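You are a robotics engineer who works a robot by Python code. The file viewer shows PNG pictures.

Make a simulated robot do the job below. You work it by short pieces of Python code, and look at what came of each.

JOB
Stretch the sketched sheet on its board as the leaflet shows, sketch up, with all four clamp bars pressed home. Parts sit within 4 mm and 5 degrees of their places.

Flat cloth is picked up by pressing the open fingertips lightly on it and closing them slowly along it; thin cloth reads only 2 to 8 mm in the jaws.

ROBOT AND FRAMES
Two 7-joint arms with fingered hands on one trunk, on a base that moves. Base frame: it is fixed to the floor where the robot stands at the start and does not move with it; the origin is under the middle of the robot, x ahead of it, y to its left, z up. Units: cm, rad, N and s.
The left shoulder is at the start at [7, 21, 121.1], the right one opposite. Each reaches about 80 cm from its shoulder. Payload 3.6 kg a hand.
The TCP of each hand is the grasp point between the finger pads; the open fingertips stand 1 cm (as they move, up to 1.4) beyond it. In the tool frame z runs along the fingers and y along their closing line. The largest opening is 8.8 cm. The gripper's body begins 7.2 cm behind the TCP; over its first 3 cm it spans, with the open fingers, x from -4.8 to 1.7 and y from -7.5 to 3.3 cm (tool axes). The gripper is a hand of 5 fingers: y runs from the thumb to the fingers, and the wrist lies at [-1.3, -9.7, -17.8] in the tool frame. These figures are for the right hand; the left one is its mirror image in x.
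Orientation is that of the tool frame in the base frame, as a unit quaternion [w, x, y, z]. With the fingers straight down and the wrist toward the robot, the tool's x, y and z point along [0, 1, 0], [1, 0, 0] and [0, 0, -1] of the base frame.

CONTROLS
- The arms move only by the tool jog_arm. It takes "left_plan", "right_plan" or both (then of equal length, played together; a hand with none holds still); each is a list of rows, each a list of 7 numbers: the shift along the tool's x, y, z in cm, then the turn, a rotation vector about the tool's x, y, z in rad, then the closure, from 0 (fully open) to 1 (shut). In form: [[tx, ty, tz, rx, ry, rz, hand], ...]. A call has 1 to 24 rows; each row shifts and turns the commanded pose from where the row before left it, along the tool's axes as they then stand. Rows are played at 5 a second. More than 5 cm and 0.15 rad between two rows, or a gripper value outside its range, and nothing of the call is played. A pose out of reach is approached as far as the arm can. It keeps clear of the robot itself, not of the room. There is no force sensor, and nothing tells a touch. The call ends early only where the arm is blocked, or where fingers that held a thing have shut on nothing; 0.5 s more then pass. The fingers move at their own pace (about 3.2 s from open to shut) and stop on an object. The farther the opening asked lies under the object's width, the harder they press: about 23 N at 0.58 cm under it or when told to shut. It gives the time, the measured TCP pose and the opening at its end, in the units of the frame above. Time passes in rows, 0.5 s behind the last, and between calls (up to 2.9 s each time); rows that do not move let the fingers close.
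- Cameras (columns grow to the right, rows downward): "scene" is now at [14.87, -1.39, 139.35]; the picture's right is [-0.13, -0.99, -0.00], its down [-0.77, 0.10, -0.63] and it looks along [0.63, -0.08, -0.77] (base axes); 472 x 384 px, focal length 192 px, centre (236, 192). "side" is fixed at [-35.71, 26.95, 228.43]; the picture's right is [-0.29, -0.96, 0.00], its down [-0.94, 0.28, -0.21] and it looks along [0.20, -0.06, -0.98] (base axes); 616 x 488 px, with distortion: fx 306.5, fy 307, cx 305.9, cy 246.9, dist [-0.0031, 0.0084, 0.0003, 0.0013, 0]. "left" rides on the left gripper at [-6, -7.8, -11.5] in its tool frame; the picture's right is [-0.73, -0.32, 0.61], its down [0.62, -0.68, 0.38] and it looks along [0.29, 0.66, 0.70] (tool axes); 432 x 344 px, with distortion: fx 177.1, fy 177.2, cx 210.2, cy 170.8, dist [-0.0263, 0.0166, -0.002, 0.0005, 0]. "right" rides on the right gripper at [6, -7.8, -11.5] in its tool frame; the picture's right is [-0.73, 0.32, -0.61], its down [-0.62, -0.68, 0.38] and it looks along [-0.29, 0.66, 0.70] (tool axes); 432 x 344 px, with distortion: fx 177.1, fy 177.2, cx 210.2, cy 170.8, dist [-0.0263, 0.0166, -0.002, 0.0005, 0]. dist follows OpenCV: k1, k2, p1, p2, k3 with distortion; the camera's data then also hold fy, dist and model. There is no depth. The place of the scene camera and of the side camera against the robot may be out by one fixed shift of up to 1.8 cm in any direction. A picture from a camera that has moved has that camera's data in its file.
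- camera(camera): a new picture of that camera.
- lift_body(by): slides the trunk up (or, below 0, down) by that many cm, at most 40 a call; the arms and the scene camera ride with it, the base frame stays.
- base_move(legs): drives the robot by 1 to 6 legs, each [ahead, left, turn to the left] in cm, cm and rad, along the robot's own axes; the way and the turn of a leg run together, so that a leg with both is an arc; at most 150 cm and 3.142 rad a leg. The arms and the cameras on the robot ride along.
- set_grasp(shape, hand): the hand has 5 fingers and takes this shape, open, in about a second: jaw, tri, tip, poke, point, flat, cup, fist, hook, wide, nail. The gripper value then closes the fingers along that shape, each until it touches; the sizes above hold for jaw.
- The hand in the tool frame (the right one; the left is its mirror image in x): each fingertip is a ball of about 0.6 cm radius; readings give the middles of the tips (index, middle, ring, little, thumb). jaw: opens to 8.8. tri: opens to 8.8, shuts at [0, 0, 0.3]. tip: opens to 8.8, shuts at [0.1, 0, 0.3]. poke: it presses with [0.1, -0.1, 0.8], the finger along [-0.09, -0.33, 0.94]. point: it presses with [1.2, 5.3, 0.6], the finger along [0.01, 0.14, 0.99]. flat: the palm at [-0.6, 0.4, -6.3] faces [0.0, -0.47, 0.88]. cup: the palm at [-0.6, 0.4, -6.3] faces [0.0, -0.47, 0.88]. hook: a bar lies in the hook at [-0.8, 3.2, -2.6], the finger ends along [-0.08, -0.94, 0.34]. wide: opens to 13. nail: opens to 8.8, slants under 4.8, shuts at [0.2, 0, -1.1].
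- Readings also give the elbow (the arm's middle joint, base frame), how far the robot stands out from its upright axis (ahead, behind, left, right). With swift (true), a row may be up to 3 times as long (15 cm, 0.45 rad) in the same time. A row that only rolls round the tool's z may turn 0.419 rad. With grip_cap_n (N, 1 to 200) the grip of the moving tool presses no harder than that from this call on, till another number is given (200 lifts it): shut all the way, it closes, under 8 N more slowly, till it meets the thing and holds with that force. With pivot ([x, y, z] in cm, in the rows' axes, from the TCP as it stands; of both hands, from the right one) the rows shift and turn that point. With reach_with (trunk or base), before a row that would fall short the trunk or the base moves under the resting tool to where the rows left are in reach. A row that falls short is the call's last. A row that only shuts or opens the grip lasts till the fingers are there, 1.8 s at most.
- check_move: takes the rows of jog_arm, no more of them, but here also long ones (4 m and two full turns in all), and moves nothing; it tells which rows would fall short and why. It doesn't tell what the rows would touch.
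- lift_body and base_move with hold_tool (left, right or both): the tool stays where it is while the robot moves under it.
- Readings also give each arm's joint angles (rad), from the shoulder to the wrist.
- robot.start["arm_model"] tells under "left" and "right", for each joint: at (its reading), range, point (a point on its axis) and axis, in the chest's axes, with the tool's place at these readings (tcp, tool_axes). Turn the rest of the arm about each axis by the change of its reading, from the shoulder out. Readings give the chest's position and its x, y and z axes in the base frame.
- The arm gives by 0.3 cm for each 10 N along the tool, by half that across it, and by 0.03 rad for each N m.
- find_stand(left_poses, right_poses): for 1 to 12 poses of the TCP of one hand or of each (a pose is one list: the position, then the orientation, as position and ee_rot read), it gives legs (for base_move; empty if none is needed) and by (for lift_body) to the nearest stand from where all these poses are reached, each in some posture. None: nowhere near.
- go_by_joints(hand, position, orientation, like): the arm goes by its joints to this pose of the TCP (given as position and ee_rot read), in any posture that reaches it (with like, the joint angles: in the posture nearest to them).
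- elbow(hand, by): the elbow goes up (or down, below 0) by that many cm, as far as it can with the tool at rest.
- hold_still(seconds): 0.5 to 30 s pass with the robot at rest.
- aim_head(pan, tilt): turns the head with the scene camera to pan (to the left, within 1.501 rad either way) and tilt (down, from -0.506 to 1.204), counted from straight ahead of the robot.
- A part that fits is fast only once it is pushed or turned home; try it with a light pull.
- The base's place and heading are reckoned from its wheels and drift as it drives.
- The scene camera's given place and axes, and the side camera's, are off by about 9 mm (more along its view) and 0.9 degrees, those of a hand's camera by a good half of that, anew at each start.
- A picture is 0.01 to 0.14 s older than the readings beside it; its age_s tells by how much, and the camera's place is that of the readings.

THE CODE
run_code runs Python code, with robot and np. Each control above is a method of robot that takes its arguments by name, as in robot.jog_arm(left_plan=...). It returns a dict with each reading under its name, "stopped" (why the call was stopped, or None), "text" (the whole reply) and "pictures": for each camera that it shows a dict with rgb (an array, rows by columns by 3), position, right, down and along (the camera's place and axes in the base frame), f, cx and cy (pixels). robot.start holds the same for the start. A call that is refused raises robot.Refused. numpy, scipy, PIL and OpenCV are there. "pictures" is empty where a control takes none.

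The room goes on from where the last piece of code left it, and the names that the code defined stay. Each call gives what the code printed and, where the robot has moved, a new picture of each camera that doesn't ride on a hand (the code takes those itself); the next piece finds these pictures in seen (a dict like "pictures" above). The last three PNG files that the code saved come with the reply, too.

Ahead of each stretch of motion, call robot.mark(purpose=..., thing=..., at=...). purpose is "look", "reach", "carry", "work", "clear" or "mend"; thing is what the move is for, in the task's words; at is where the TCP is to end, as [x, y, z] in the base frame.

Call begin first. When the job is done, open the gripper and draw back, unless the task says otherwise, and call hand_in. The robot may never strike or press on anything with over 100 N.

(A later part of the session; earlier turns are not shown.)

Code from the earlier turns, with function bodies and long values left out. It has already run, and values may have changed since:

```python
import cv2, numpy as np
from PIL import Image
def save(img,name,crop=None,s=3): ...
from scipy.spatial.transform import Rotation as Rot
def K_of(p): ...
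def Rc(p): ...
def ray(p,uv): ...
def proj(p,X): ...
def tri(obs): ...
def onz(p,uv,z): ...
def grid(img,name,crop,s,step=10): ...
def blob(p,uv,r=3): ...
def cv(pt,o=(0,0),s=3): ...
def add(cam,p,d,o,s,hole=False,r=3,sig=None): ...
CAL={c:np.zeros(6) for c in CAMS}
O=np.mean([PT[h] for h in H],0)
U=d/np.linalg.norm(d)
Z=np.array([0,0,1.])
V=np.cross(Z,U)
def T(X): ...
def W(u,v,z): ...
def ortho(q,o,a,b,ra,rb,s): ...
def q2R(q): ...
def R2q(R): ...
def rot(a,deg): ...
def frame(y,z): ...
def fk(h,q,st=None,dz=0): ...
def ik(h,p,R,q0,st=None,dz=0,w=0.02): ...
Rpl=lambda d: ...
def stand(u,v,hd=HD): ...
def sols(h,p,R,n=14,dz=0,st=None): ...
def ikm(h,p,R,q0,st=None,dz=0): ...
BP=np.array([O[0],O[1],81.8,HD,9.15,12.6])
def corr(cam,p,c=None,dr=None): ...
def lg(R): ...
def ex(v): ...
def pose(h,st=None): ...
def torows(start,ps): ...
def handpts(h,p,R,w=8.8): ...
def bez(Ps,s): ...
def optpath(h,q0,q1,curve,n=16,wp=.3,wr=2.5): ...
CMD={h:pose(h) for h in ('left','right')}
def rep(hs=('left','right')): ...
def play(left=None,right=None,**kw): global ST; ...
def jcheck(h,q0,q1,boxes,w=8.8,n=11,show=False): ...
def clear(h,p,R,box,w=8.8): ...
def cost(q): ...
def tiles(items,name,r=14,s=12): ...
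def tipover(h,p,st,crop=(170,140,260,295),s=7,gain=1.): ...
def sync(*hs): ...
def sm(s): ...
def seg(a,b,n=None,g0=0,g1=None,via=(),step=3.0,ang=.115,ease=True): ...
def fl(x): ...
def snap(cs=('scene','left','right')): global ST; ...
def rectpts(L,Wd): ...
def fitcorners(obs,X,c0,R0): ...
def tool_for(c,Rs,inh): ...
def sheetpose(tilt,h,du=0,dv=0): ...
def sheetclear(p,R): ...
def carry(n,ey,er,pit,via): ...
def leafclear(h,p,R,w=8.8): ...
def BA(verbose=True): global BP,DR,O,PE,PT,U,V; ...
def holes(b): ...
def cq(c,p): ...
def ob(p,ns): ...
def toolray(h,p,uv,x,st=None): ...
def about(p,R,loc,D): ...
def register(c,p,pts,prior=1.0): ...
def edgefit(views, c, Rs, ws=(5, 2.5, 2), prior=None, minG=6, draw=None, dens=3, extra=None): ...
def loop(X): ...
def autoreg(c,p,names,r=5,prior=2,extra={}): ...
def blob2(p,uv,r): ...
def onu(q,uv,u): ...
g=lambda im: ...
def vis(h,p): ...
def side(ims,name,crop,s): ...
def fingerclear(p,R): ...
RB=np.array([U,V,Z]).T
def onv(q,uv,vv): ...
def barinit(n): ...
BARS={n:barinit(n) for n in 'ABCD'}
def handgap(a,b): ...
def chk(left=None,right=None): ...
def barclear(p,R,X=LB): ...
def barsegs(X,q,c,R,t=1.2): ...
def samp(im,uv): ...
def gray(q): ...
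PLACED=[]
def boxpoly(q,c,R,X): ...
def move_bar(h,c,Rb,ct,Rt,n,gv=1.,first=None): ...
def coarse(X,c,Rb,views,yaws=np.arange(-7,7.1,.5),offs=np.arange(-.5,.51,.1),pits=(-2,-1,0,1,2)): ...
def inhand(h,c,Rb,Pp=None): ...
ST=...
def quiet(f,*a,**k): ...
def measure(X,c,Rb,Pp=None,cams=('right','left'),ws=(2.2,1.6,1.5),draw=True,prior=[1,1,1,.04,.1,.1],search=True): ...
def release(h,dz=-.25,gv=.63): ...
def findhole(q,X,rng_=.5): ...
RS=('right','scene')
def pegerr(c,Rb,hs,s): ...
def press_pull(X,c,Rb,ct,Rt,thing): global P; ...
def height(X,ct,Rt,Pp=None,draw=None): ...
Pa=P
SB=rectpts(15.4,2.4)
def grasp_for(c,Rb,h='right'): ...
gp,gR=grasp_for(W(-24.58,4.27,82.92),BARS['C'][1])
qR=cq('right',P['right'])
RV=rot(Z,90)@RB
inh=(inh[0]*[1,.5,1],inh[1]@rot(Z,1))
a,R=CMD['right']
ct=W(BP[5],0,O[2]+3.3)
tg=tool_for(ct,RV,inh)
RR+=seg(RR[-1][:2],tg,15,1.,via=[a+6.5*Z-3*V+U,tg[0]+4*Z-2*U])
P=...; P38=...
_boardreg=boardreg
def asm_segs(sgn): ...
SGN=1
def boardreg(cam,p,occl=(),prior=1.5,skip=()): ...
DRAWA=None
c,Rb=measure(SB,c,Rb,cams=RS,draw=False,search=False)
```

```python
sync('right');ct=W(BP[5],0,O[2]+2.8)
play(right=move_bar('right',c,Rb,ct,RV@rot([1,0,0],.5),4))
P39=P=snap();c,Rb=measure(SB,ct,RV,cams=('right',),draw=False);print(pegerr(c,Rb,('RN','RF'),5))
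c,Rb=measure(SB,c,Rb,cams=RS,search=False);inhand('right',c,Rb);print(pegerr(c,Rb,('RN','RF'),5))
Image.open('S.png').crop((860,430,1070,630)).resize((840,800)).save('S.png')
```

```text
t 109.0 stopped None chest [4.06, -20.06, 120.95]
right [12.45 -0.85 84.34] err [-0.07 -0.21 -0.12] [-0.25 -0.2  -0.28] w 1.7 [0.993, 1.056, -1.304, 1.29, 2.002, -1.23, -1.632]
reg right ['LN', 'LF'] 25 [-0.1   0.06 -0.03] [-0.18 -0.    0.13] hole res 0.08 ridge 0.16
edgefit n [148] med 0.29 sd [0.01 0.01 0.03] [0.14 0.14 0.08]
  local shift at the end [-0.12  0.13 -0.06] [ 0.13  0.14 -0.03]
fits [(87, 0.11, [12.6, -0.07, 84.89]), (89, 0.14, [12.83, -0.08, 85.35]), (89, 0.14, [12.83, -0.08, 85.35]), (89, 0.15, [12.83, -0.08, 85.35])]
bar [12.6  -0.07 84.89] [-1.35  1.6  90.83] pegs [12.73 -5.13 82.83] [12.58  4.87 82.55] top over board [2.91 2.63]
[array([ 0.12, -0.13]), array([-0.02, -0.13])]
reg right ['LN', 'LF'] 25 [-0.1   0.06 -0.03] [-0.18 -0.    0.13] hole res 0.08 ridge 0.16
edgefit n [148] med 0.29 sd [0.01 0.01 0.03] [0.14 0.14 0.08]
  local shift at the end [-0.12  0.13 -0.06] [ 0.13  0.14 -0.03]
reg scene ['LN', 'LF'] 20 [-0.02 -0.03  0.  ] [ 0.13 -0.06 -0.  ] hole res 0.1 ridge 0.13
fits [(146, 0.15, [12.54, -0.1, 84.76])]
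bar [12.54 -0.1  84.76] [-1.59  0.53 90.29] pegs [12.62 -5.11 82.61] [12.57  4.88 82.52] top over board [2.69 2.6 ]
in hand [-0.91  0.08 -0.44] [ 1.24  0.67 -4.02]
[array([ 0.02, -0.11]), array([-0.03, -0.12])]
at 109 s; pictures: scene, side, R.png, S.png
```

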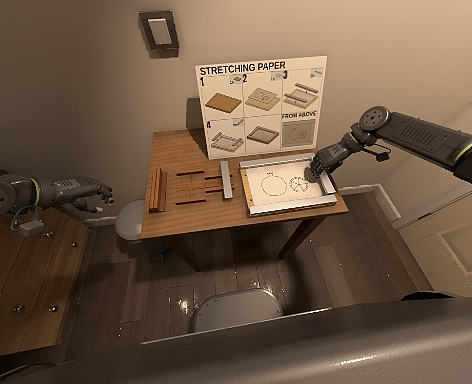

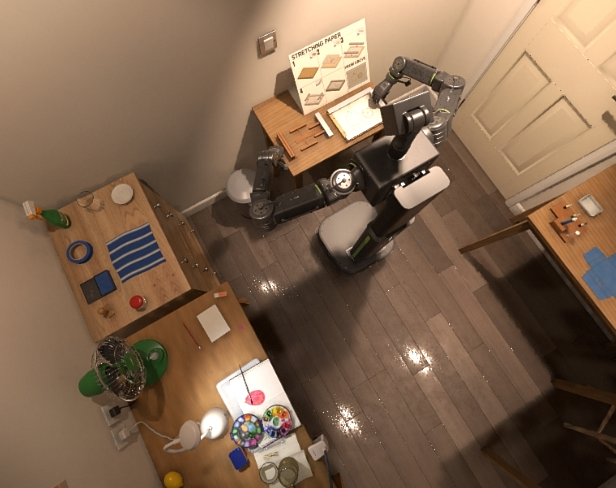

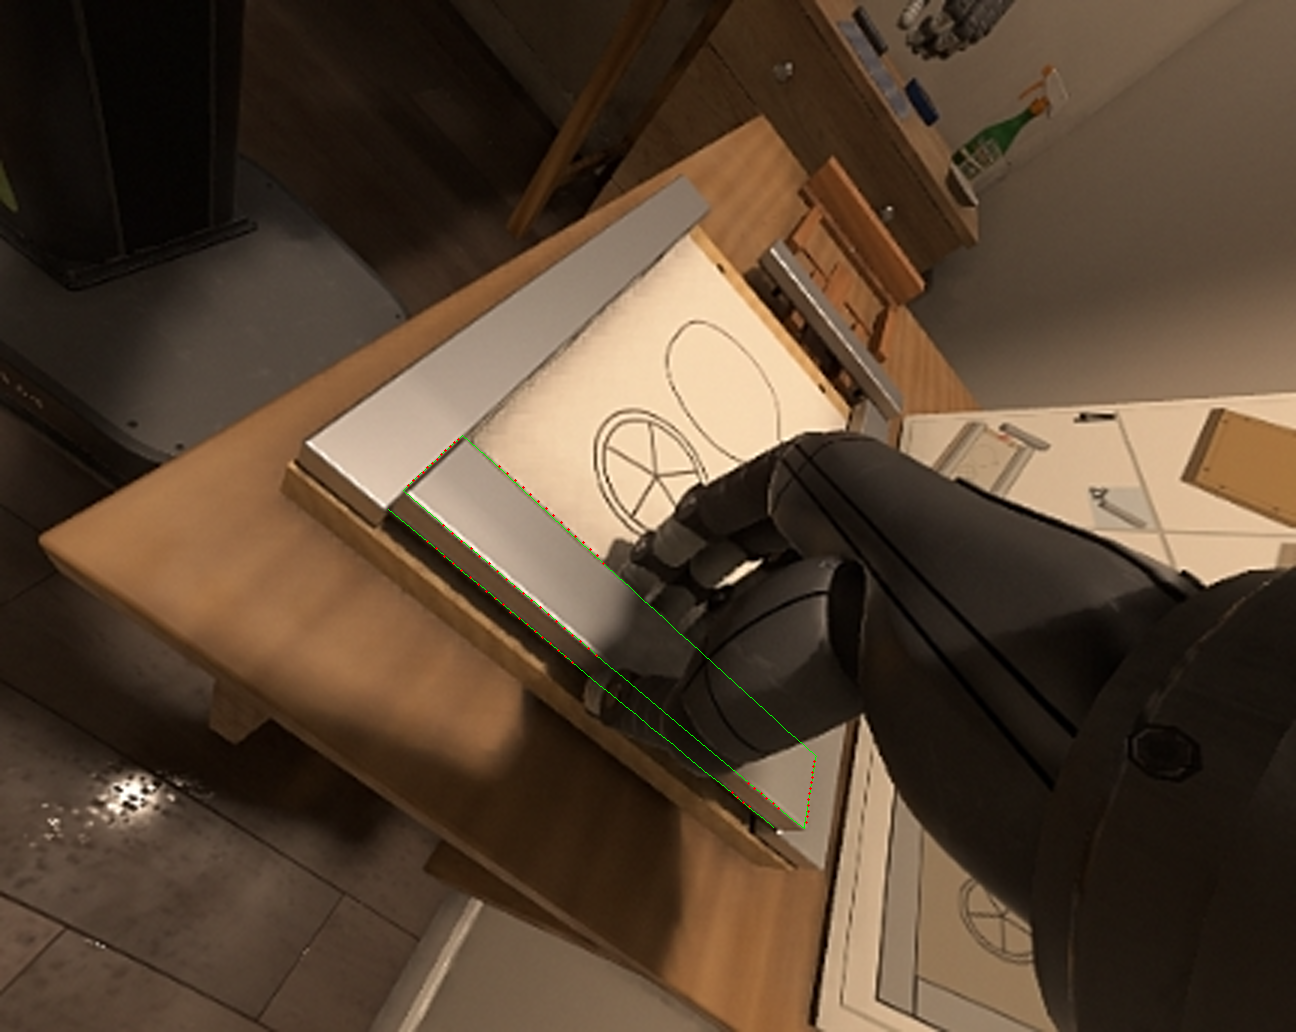

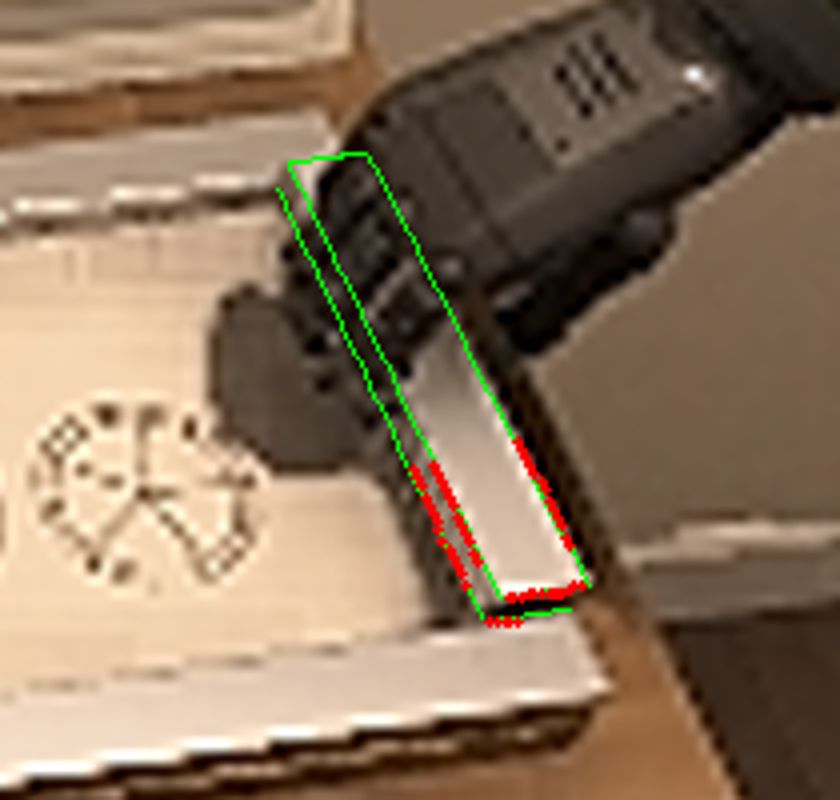

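```python
sync('right');a,R=CMD['right'];R1=rot(Z,-.3)@R;a1=a+.07*V
play(right=[(a1-z*Z,R1,1.) for z in (.03,.18,.36,.54,.7)])
ct=W(BP[5],0,O[2]+1.95)
P40=P=snap();c,Rb=measure(SB,ct,RV,cams=RS,search=False);inhand('right',c,Rb);print(pegerr(c,Rb,('RN','RF'),5))
Image.open('S.png').crop((860,430,1070,630)).resize((840,800)).save('S.png')
```

```text
t 110.3 stopped None chest [4.06, -20.04, 120.95]
right [12.42 -0.57 83.83] err [-0.03  0.21  0.19] [ 0.02 -0.11  0.3 ] w 1.73 [0.984, 1.045, -1.304, 1.272, 2.002, -1.223, -1.642]
reg right ['LN', 'LF'] 20 [ 0.02 -0.    0.01] [-0.2   0.    0.11] hole res 0.11 ridge 0.14
edgefit n [149] med 0.3 sd [0.01 0.01 0.03] [0.14 0.14 0.08]
  local shift at the end [-0.01  0.1   0.  ] [ 0.11  0.11 -0.11]
reg scene ['LN', 'LF'] 20 [-0.02 -0.03  0.  ] [ 0.13 -0.07 -0.01] hole res 0.1 ridge 0.15
fits [(128, 0.16, [12.53, -0.1, 84.29])]
bar [12.53 -0.1  84.29] [-0.77  1.06 90.54] pegs [12.61 -5.14 82.19] [12.52  4.85 82.  ] top over board [2.27 2.09]
in hand [-0.51 -0.14 -0.47] [ 2.07  1.31 -3.82]
[array([ 0.01, -0.14]), array([-0.09, -0.15])]
at 110 s; pictures: scene, side, R.png, S.png
```

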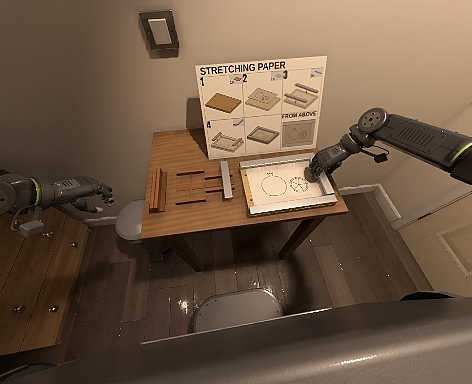

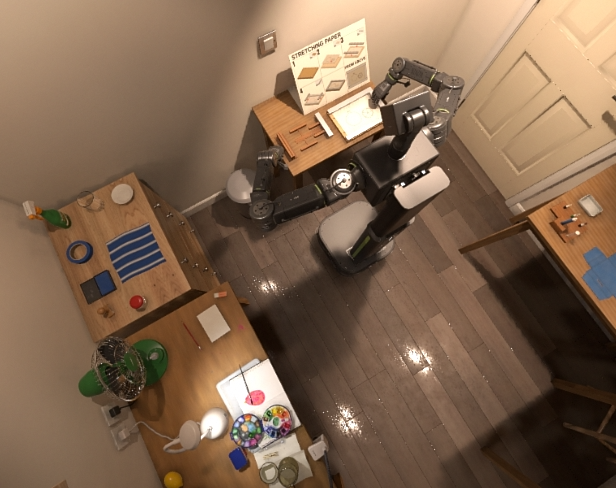

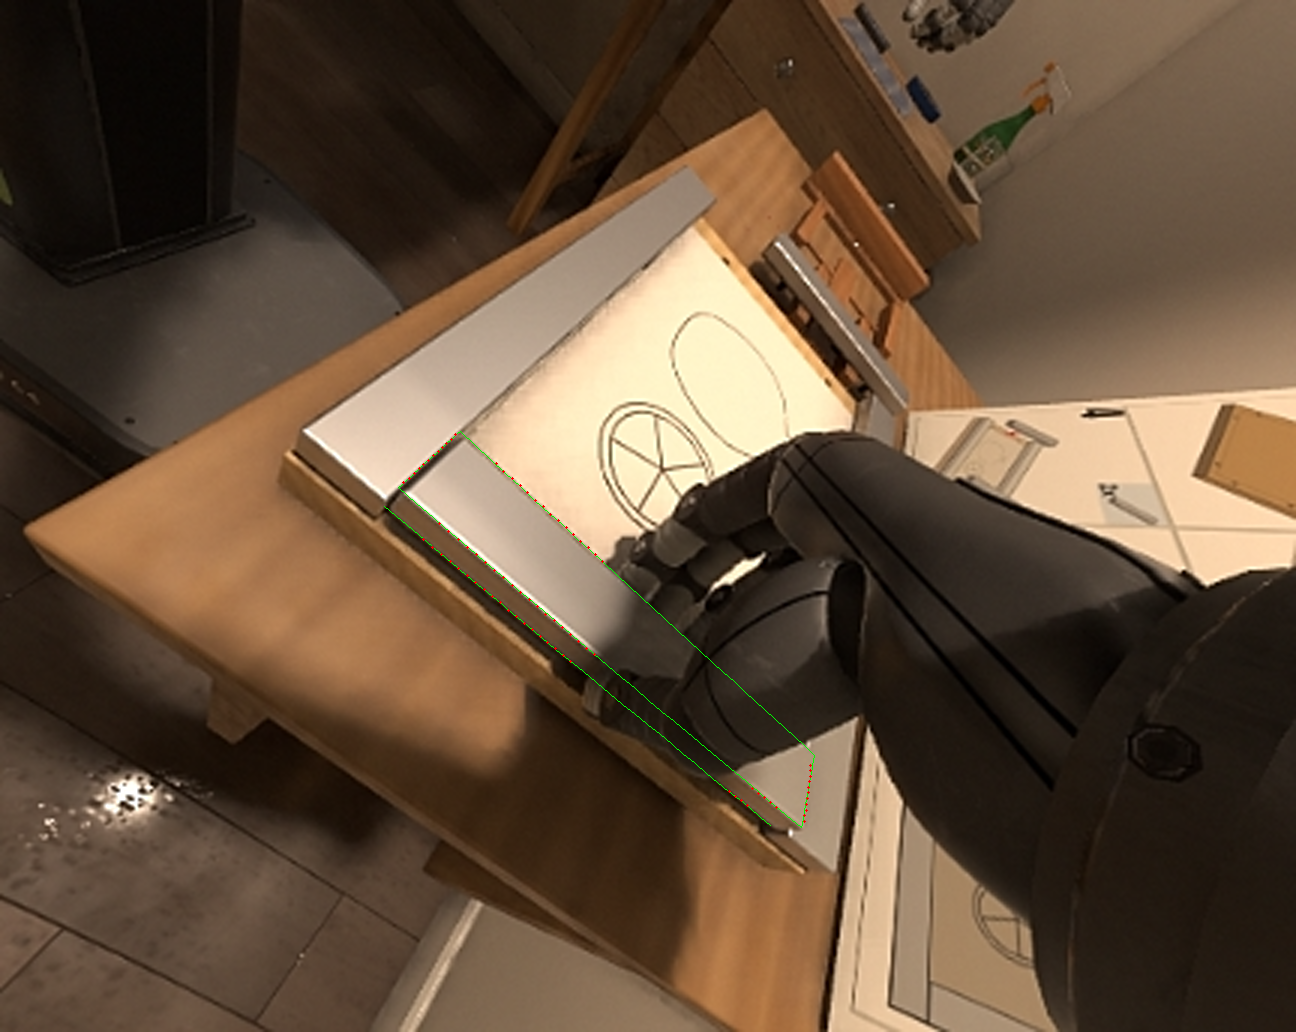

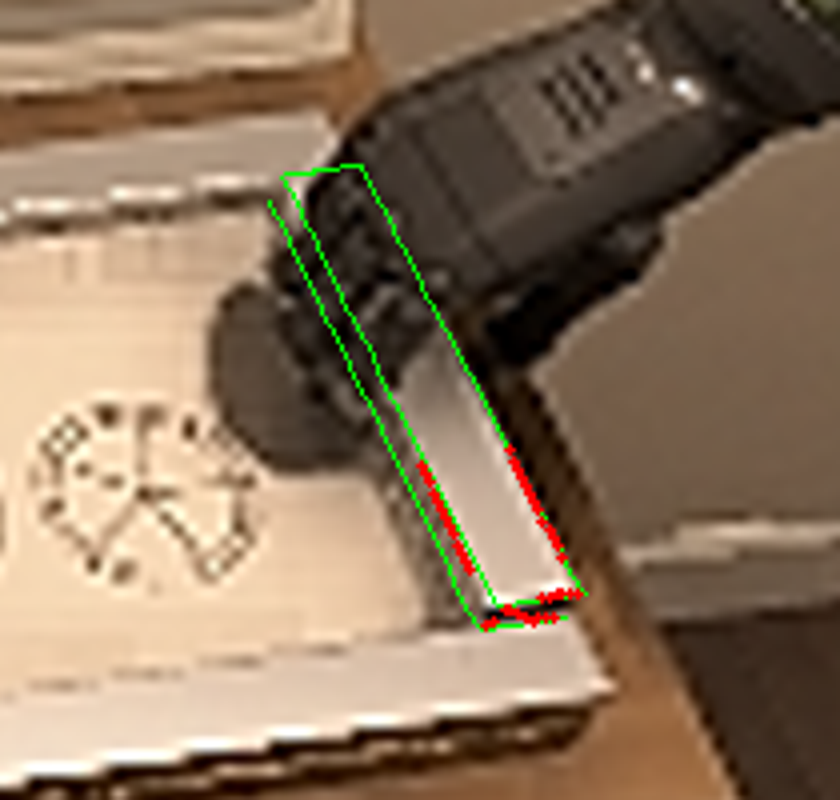

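```python
q38=cq('right',P38['right']);(c38,R38),_=quiet(measure,SB,W(12.79,.32,85.57),rot(Z,3.8)@RV,P38,RS,draw=False,search=False);q38=cq('right',P38['right'])
for Pp in (P39,P40):
    q=cq('right',Pp['right']);D=Rc(q)@Rc(q38).T;c_=q['position']+D@(c38-q38['position']);R_=D@R38
    print(T(c_),np.degrees(Rot.from_matrix(RB.T@R_).as_euler('xyz')),pegerr(c_,R_,('RN','RF'),5),'fk',T(fk('right',Pp['right']['st']['right_joint angles'])[0]))
side([g(Pp['right']['rgb']) for Pp in (P38,P39,P40)],'a.png',(118,135,172,185),9)
side([g(Pp['right']['rgb']) for Pp in (P38,P39,P40)],'b.png',(232,240,286,298),9)
```

```text
[12.55  0.01 84.79] [ 0.19 -0.15 89.79] [array([-0.08,  0.02]), array([-0.04,  0.02])] fk [12.36 -0.93 84.5 ]
[12.49  0.11 84.24] [ 0.22 -0.16 89.78] [array([-0.14,  0.11]), array([-0.1 ,  0.11])] fk [12.37 -0.83 83.9 ]
at 110 s; pictures: a.png, b.png
```

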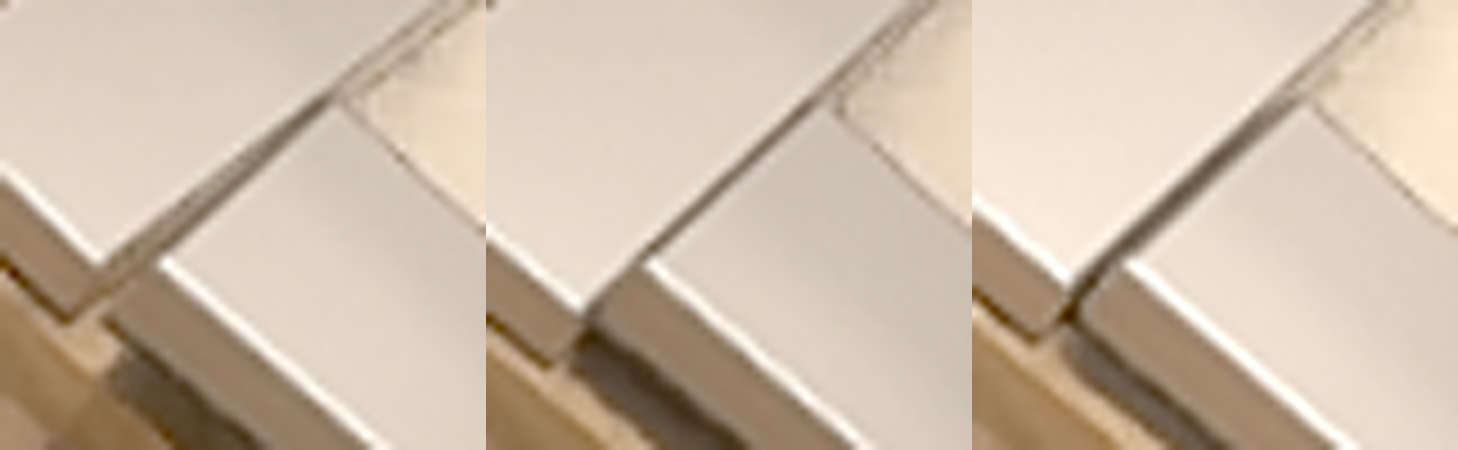

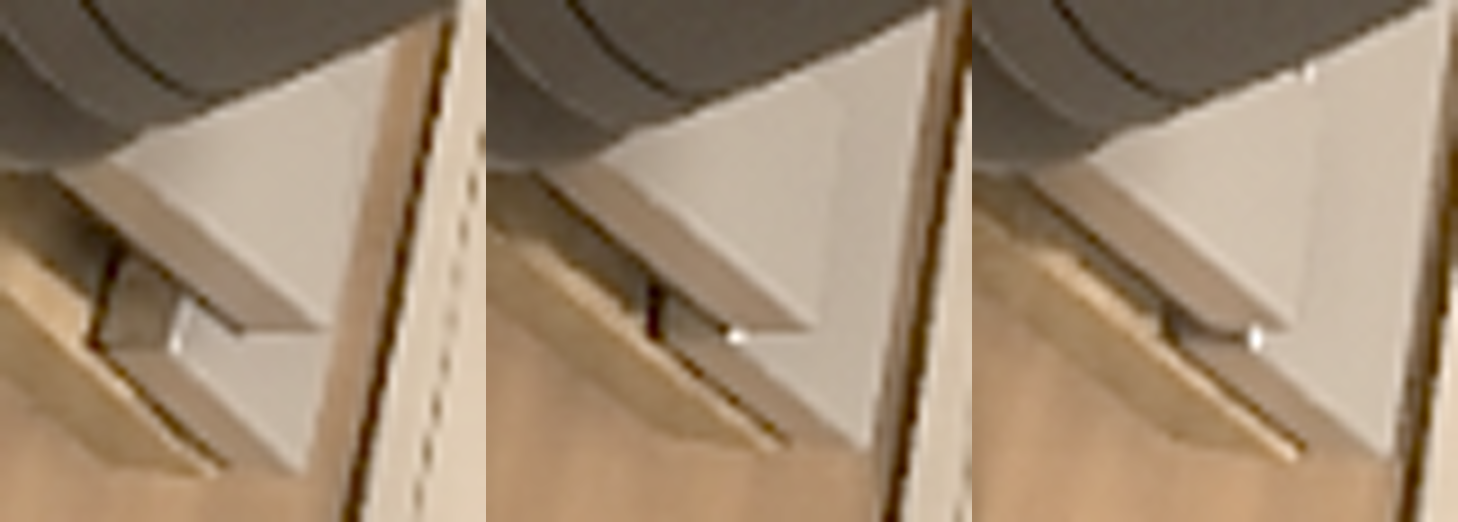

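```python
def track(Pp,ref):
    c0,R0,q0=ref;q=quiet(boardreg,'right',Pp['right'],[(ct,RV,SB*[1.03,1.3,1])])[0];D=Rc(q)@Rc(q0).T;c_=q['position']+D@(c0-q0['position']);R_=D@R0
    hs=('RN','RF') if SGN>0 else ('LN','LF')
    print('rigid ',T(c_),np.degrees(Rot.from_matrix(RB.T@R_).as_euler('xyz')),pegerr(c_,R_,hs,5),'fk',T(fk('right',Pp['right']['st']['right_joint angles'])[0]))
    sg=[s for s in barsegs(SB,q,c_,R_) if not(s[0][0]<0 and s[1][0]<0)]
    (c1,R1),t=quiet(edgefit,[('right',q,sg)],c_,R_,ws=(2.2,1.5),prior=[.1,.1,.05,.01,.01,.05],minG=3,draw=['R.png'])
    print('fitted',T(c1),np.degrees(Rot.from_matrix(RB.T@R1).as_euler('xyz')),pegerr(c1,R1,hs,5),t[:26],'top over board',round(c1[2]-O[2],2));return c1,R1
a,R=CMD['right'];a1=a+.08*U-.05*V
play(right=[(a1-z*Z,R,1.) for z in (.03,.18,.35)])
P41=P=snap();ref=(c38,R38,q38);track(P40,ref);c,Rb=track(P41,ref)
```

```text
t 111.3 stopped None chest [4.03, -20.07, 120.97]
right [12.57 -0.66 83.41] err [0.03 0.17 0.12] [ 0.13 -0.09  0.3 ] w 1.73 [0.977, 1.04, -1.302, 1.262, 2.002, -1.222, -1.653]
rigid  [12.49  0.11 84.24] [ 0.22 -0.16 89.78] [array([-0.14,  0.11]), array([-0.1 ,  0.11])] fk [12.4  -0.86 83.94]
fitted [12.5  -0.03 84.21] [ 0.04  0.82 90.42] [array([-0.07, -0.06]), array([-0.15, -0.06])] edgefit n [74] med 0.14 sd top over board 2.1
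rigid  [12.52  0.08 83.87] [ 0.26 -0.23 89.74] [array([-0.12,  0.09]), array([-0.07,  0.09])] fk [12.46 -0.88 83.59]
fitted [12.52 -0.04 83.85] [ 0.47  0.55 90.12] [array([-0.09, -0.06]), array([-0.11, -0.06])] edgefit n [74] med 0.13 sd top over board 1.74
at 111 s; pictures: scene, side, R.png
```

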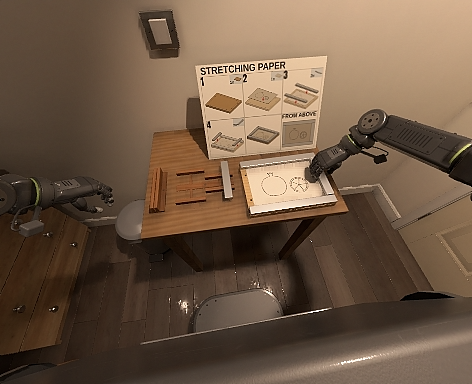

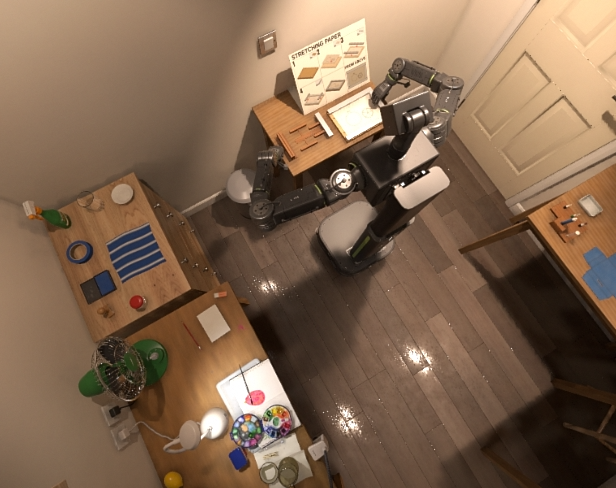

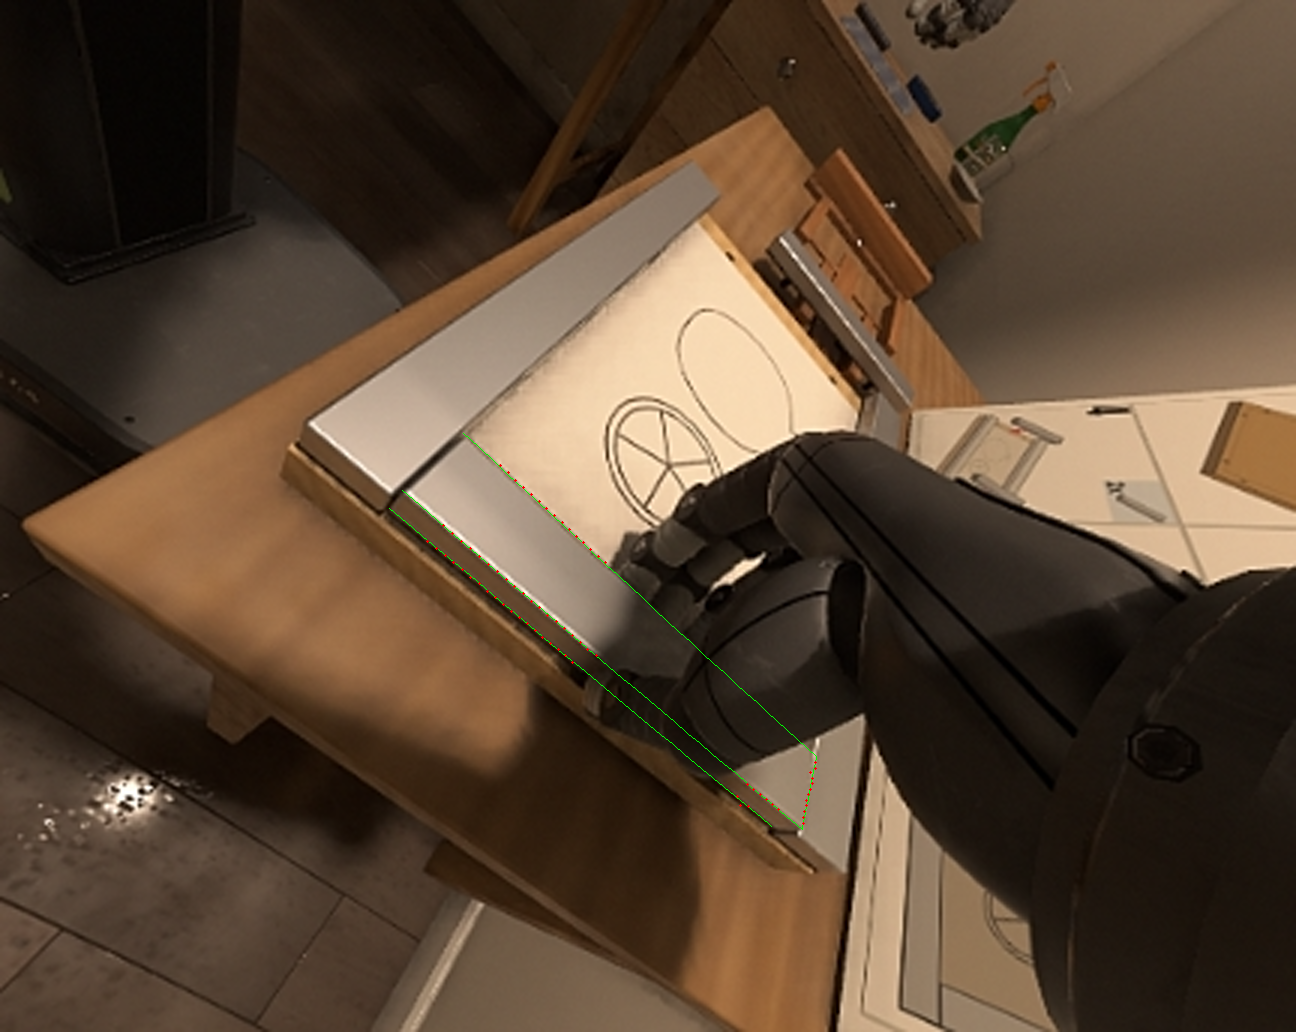

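```python
def sideview(Pp,sgn):
    q=cq('right',Pp['right']);return ortho(q,W(13.8 if sgn>0 else -11.4,0,0),V,Z,(-12,12),(78.5,85),55)
def press_pull(c,thing,pull=.5):
    global P,Pa
    a,R=CMD['right'];d=c[2]-(O[2]+1.41);seat=a-d*Z
    robot.mark(purpose='work',thing=thing+' (press home)',at=fl(seat))
    play(right=[(a-(d+1.05)*s*Z,R,1.) for s in (.13,.3,.5,.7,.88,1)])
    P=Pa=snap();c,Rb=track(P,ref)
    if c[2]-O[2]>1.55: return
    b,R=CMD['right'];top=seat+pull*Z
    robot.mark(purpose='work',thing=thing+' (light pull)',at=fl(top))
    play(right=[(b+(top-b)*s,R,1.) for s in (.35,.65,.85,1)])
    P=snap();track(P,ref)
    Image.fromarray(g(np.vstack([sideview(Pa,SGN),sideview(P,SGN)]))).save('a.png')
press_pull(c,'first short clamp bar')
```

```text
t 113.1 stopped None chest [3.81, -19.92, 121.03]
right [12.26 -0.65 83.09] err [-0.28  0.18  1.18] [0.93 0.04 0.17] w 1.7 [0.965, 1.021, -1.292, 1.223, 2.014, -1.227, -1.677]
rigid  [12.42  0.15 83.48] [ 0.88 -0.32 89.51] [array([-0.26,  0.16]), array([-0.18,  0.16])] fk [12.36 -0.69 83.29]
fitted [12.57  0.14 83.48] [ 0.99 -0.11 89.79] [array([-0.09,  0.15]), array([-0.05,  0.15])] edgefit n [59] med 0.21 sd top over board 1.36
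t 114.4 stopped None chest [4.07, -19.98, 120.94]
right [12.44 -0.66 83.29] err [-0.09  0.17 -0.17] [0.34 0.06 0.3 ] w 1.57 [0.967, 1.042, -1.29, 1.265, 2.0, -1.222, -1.651]
rigid  [12.5   0.17 83.61] [ 0.69 -0.12 90.08] [array([-0.13,  0.17]), array([-0.14,  0.17])] fk [12.36 -0.92 83.49]
fitted [12.63  0.1  83.59] [ 0.69  0.41 90.17] [array([0.02, 0.08]), array([-0.01,  0.08])] edgefit n [67] med 0.27 sd top over board 1.47
at 114 s; pictures: scene, side, R.png, a.png
```

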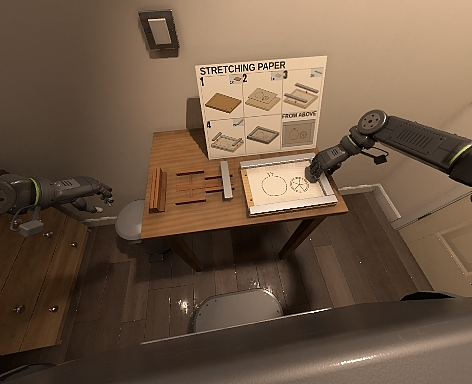

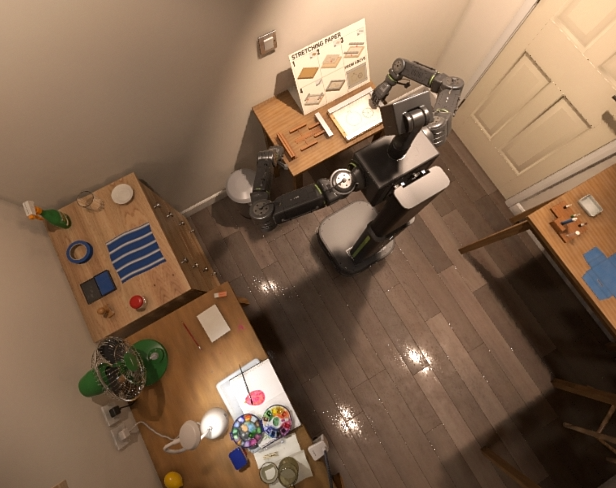

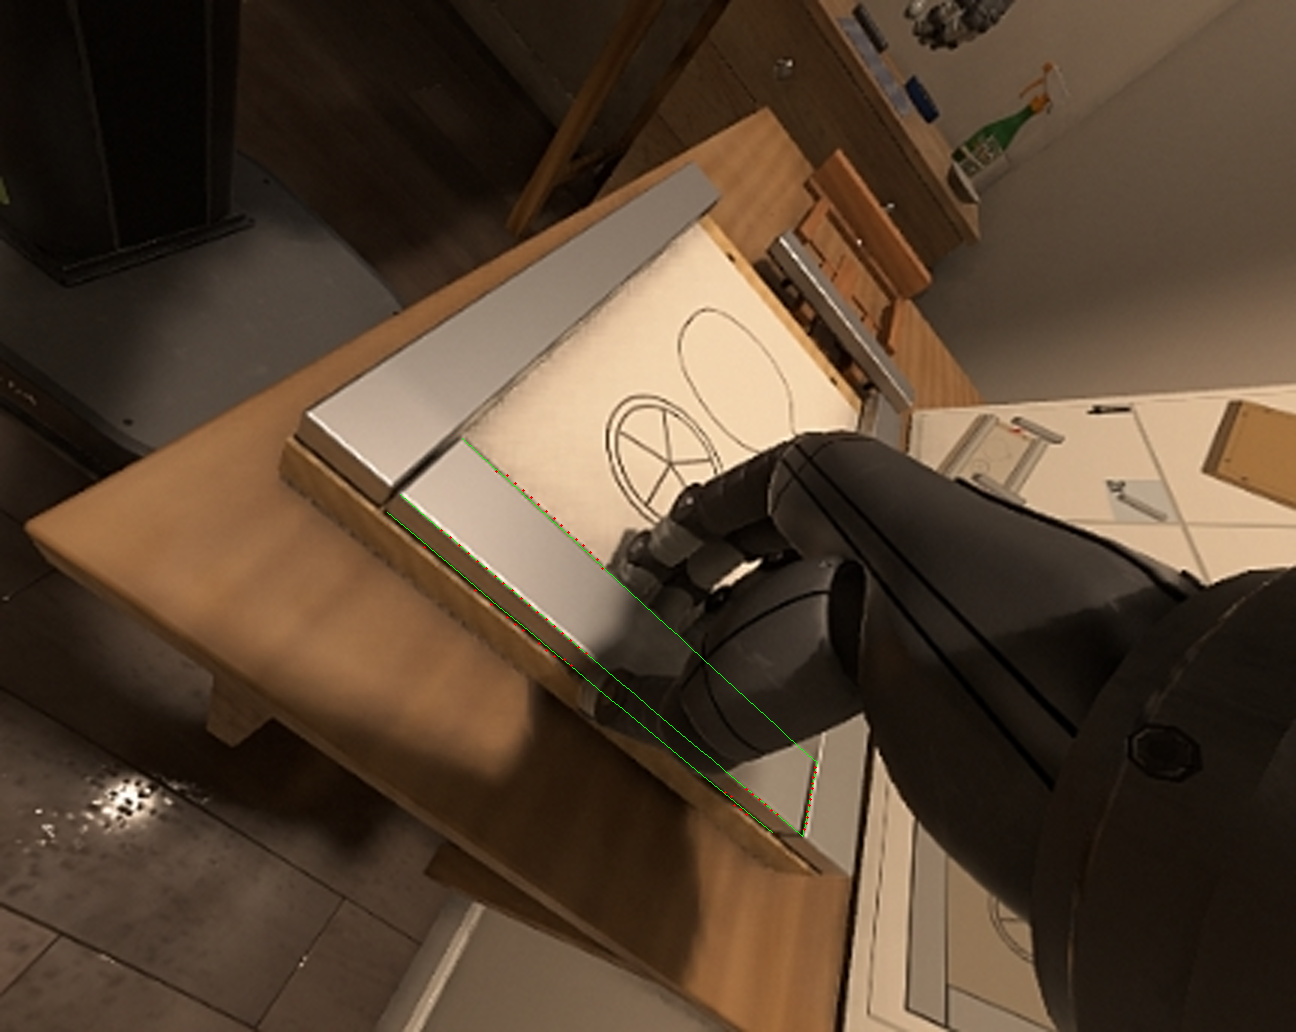

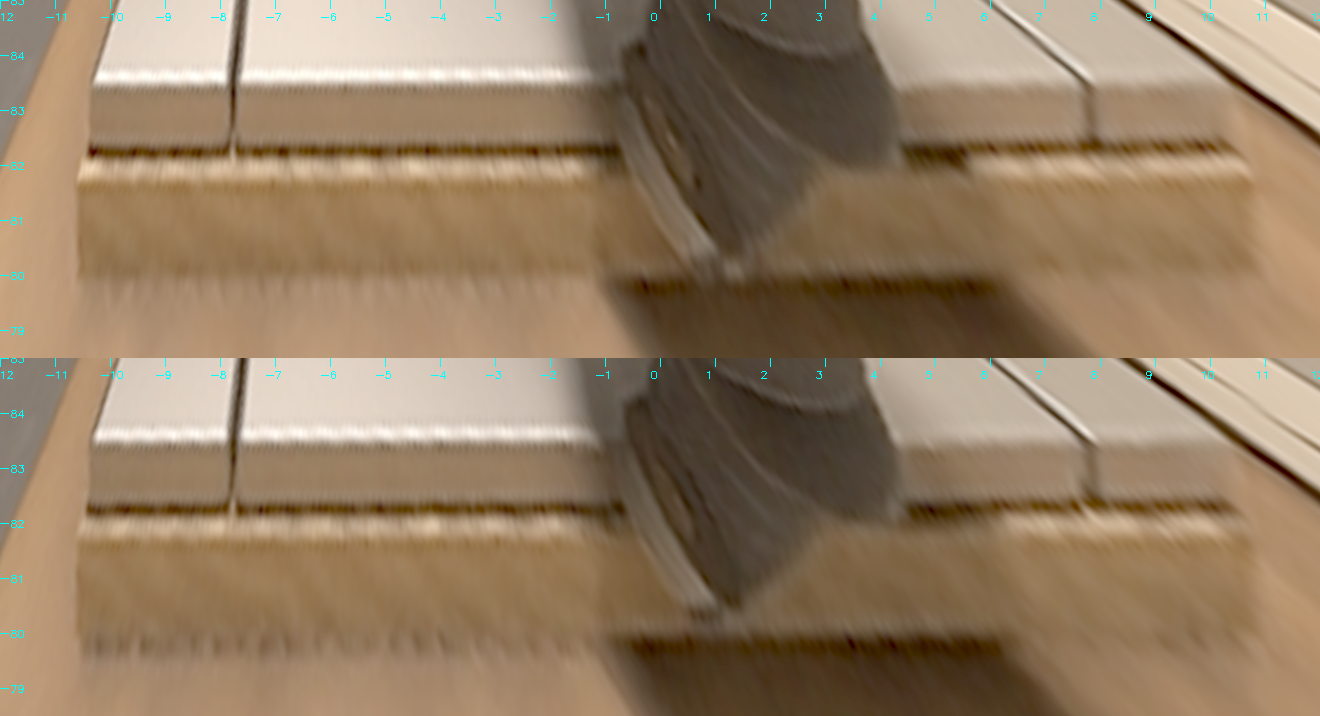

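```python
PLACED.append((W(BP[5],0,O[2]+1.41),RV,SB))
a,R=CMD['right']
robot.mark(purpose='clear',thing='first short clamp bar',at=fl(a+1.7*Z))
play(right=[(a-.25*Z,R,1.),(a-.48*Z,R,1.),(a-.48*Z,R,.62)])
a,R=CMD['right']
gp,gR=grasp_for(W(-19.58,4.2,82.92),BARS['D'][1])
RR=[(a+.8*Z,R,.62),(a+2.2*Z,R,.62)];RR+=seg(RR[-1][:2],(gp+3.2*Z,gR),13,.62,via=[a+5*Z-2*U,gp+6*Z+3*U])
if chk(right=RR):
    robot.mark(purpose='reach',thing='second short clamp bar',at=fl(gp))
    play(right=RR)
    P44=P=snap();qR=cq('right',P['right'])
    c,Rb=edgefit([('right',qR,loop(SB))],*BARS['D'],ws=(5,3,1.5),prior=[1,1,.05,1e-3,1e-3,.1],draw=['R.png']);print(T(c),np.degrees(lg(RB.T@Rb)))
```

```text
t 116.3 stopped None chest [4.1, -20.02, 121.02]
right [12.52 -0.68 83.11] err [-0.01  0.15  0.13] [0.23 0.04 0.3 ] w 3.7 [0.965, 1.033, -1.29, 1.253, 1.998, -1.223, -1.656]
max step [(np.float64(4.3), np.float64(0.005))]
every row is in reach
t 120.5 stopped None chest [4.12, -19.75, 121.02]
right [-19.74   3.78  85.99] err [-0.19  0.03  0.09] [-0.13  0.1   0.03] w 3.42 [1.131, 0.449, -1.422, 1.312, 1.719, -0.991, -0.955]
edgefit n [76] med 0.29 sd [0.02 0.01 0.03] [0.06 0.06 0.24]
[-19.71   4.43  83.  ] [ 0.01 -0.   88.81]
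at 120 s; pictures: scene, side, R.png
```

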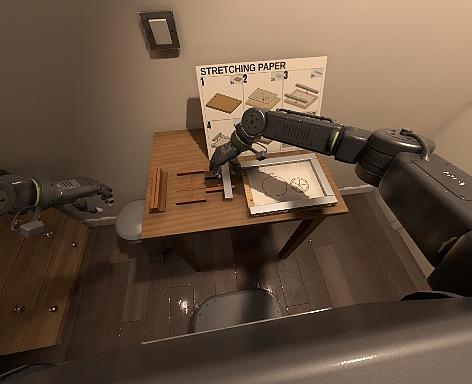

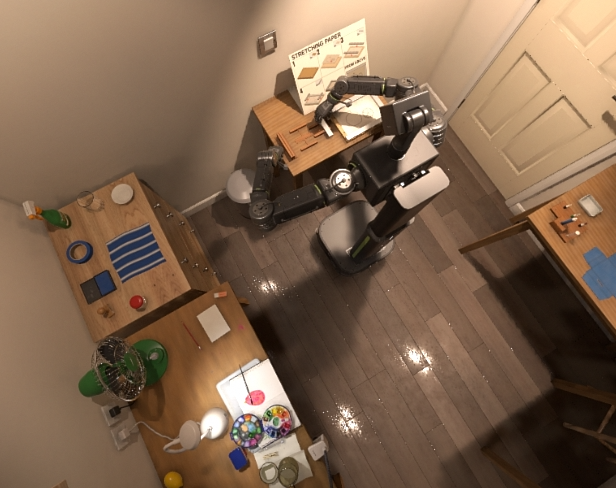

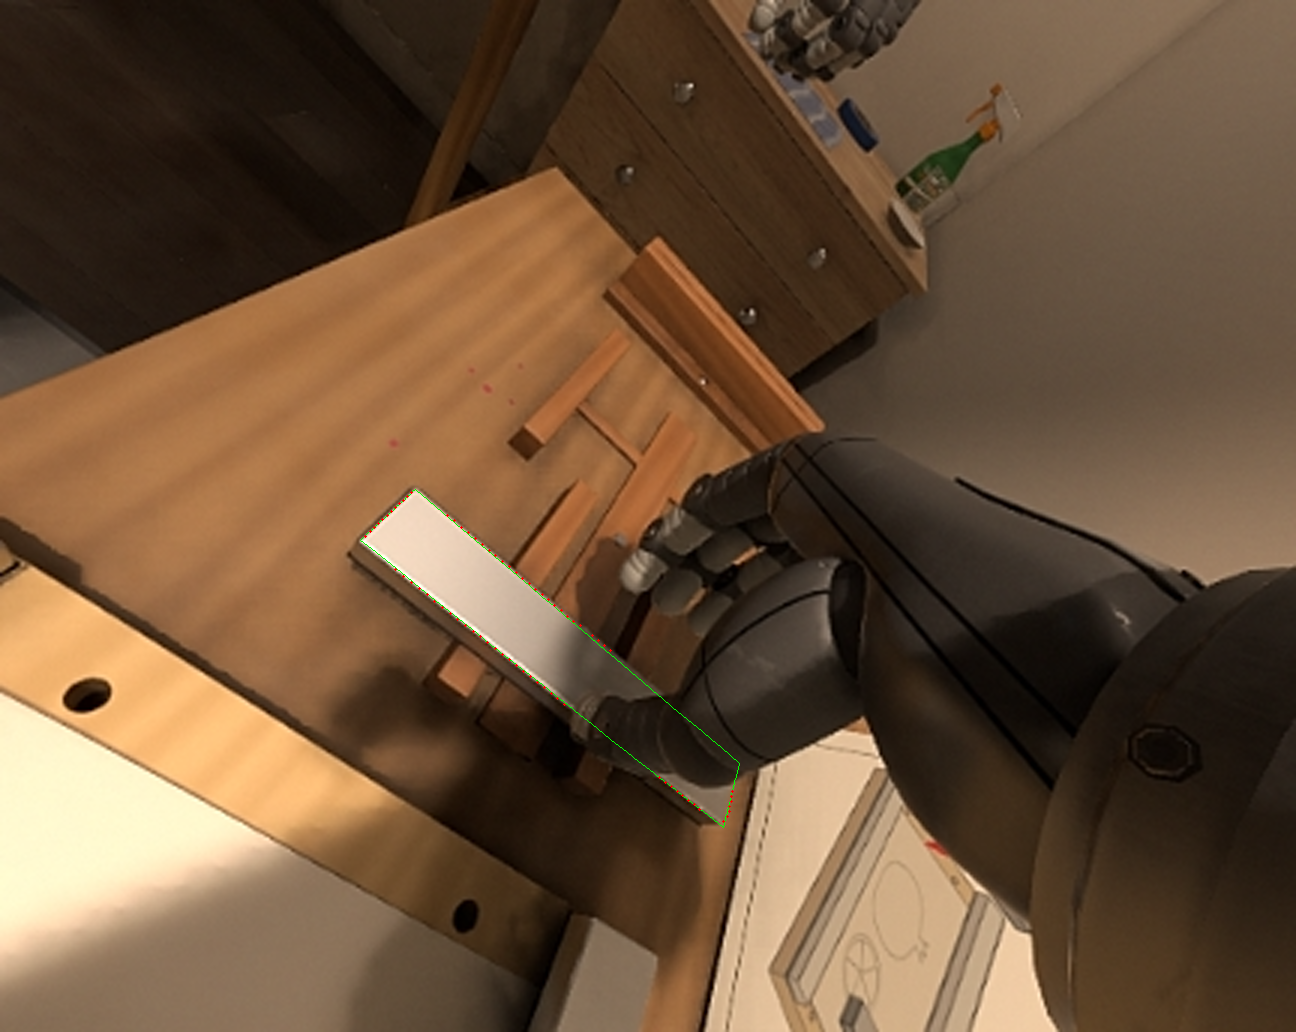

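```python
q=corr('right',P44['right'])
for h in ('LN','LF'): print(h,T(onz(q,findhole(q,PT[h],.7),O[2])))
sync('right')
gp,gR=grasp_for(W(-19.66,4.38,82.92),BARS['D'][1])
play(right=seg(CMD['right'],(gp,gR),5,.62,via=[gp+1.8*Z])+[(gp,gR,1.)])
P45=P=snap();print(ST['right_fingertips'])
qR=cq('right',P['right'])
c,Rb=coarse(SB,W(-19.7,4.43,83.0),BARS['D'][1],[('right',qR)],pits=(0,))
c,Rb=edgefit([('right',qR,barsegs(SB,qR,c,Rb))],c,Rb,ws=(2.5,1.5),prior=[1,1,1,.01,.03,.1]);print(T(c),np.degrees(Rot.from_matrix(RB.T@Rb).as_euler('xyz')))
inh=inhand('right',c,Rb)
if 1.2<ST['right_gripper_width']<2.2 and np.abs(inh[0]).max()<.9:
    inh=(inh[0]*[1,.5,1],np.diag([-1.,1,-1])@ex(np.radians([1.5,0,-5])))
    sync('right');a,R=CMD['right']
    ct=W(-BP[5],0,O[2]+3.3);tg=tool_for(ct,RV,inh)
    RR=[(a+z*Z-y*V,R,1.) for z,y in((.5,0),(1.5,0.05))]
    RR+=seg(RR[-1][:2],tg,9,1.,via=[a+4.5*Z-1.5*V,tg[0]+2*Z-1.5*U])
    print(np.array([T(p) for p,R,_ in RR]))
    if chk(right=RR+[(tg[0]-3*Z,tg[1],1)]):
        robot.mark(purpose='carry',thing='second short clamp bar',at=fl(tg[0]-1.9*Z))
        play(right=RR)
        P46=P=snap();save(P['right']['rgb'],'R.png');save(P['left']['rgb'],'L.png',(180,0,360,120),6);save(P['scene']['rgb'],'S.png',(215,140,345,225),8)
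```

```text
LN [-12.74  -4.94  82.12]
LF [-12.72   5.12  82.12]
t 123.2 stopped None chest [4.13, -19.75, 121.02]
right [-19.54   3.97  82.69] err [ 0.1   0.04 -0.01] [-0.13  0.1   0.03] w 2.01 [1.075, 0.417, -1.417, 1.229, 1.714, -0.965, -1.03]
[[0.54, 1.65, 0.3], [-0.87, 1.52, 0.35], [-2.31, 1.24, 0.08], [-3.58, 1.36, -0.99], [0.21, -1.68, 0.24]]
coarse [44.88 -5.   -0.1   0.  ] [49.89 -0.1   0.   -0.  ]
edgefit n [83] med 0.13 sd [0.04 0.02 0.05] [0.48 0.84 0.34]
[-19.45   4.25  83.2 ] [ 1.19 -0.18 84.26]
in hand [-0.28 -0.11 -0.51] [ 1.27 -0.39 -8.82]
[[-19.54   3.97  83.19]
 [-19.54   3.92  84.19]
 [-19.46   3.58  84.79]
 [-19.1    3.06  85.47]
 [-18.36   2.39  86.03]
 [-17.27   1.64  86.37]
 [-15.99   0.92  86.41]
 [-14.74   0.34  86.19]
 [-13.71  -0.05  85.79]
 [-13.    -0.24  85.32]
 [-12.62  -0.28  84.91]]
max step [(np.float64(3.0), np.float64(0.006))]
every row is in reach
t 125.9 stopped None chest [4.02, -19.9, 121.0]
right [-12.4   -0.33  84.94] err [ 0.22 -0.05  0.03] [0.09 0.1  0.19] w 1.94 [1.077, 0.689, -1.424, 1.548, 1.714, -0.991, -0.997]
at 126 s; pictures: scene, side, R.png, L.png, S.png
```

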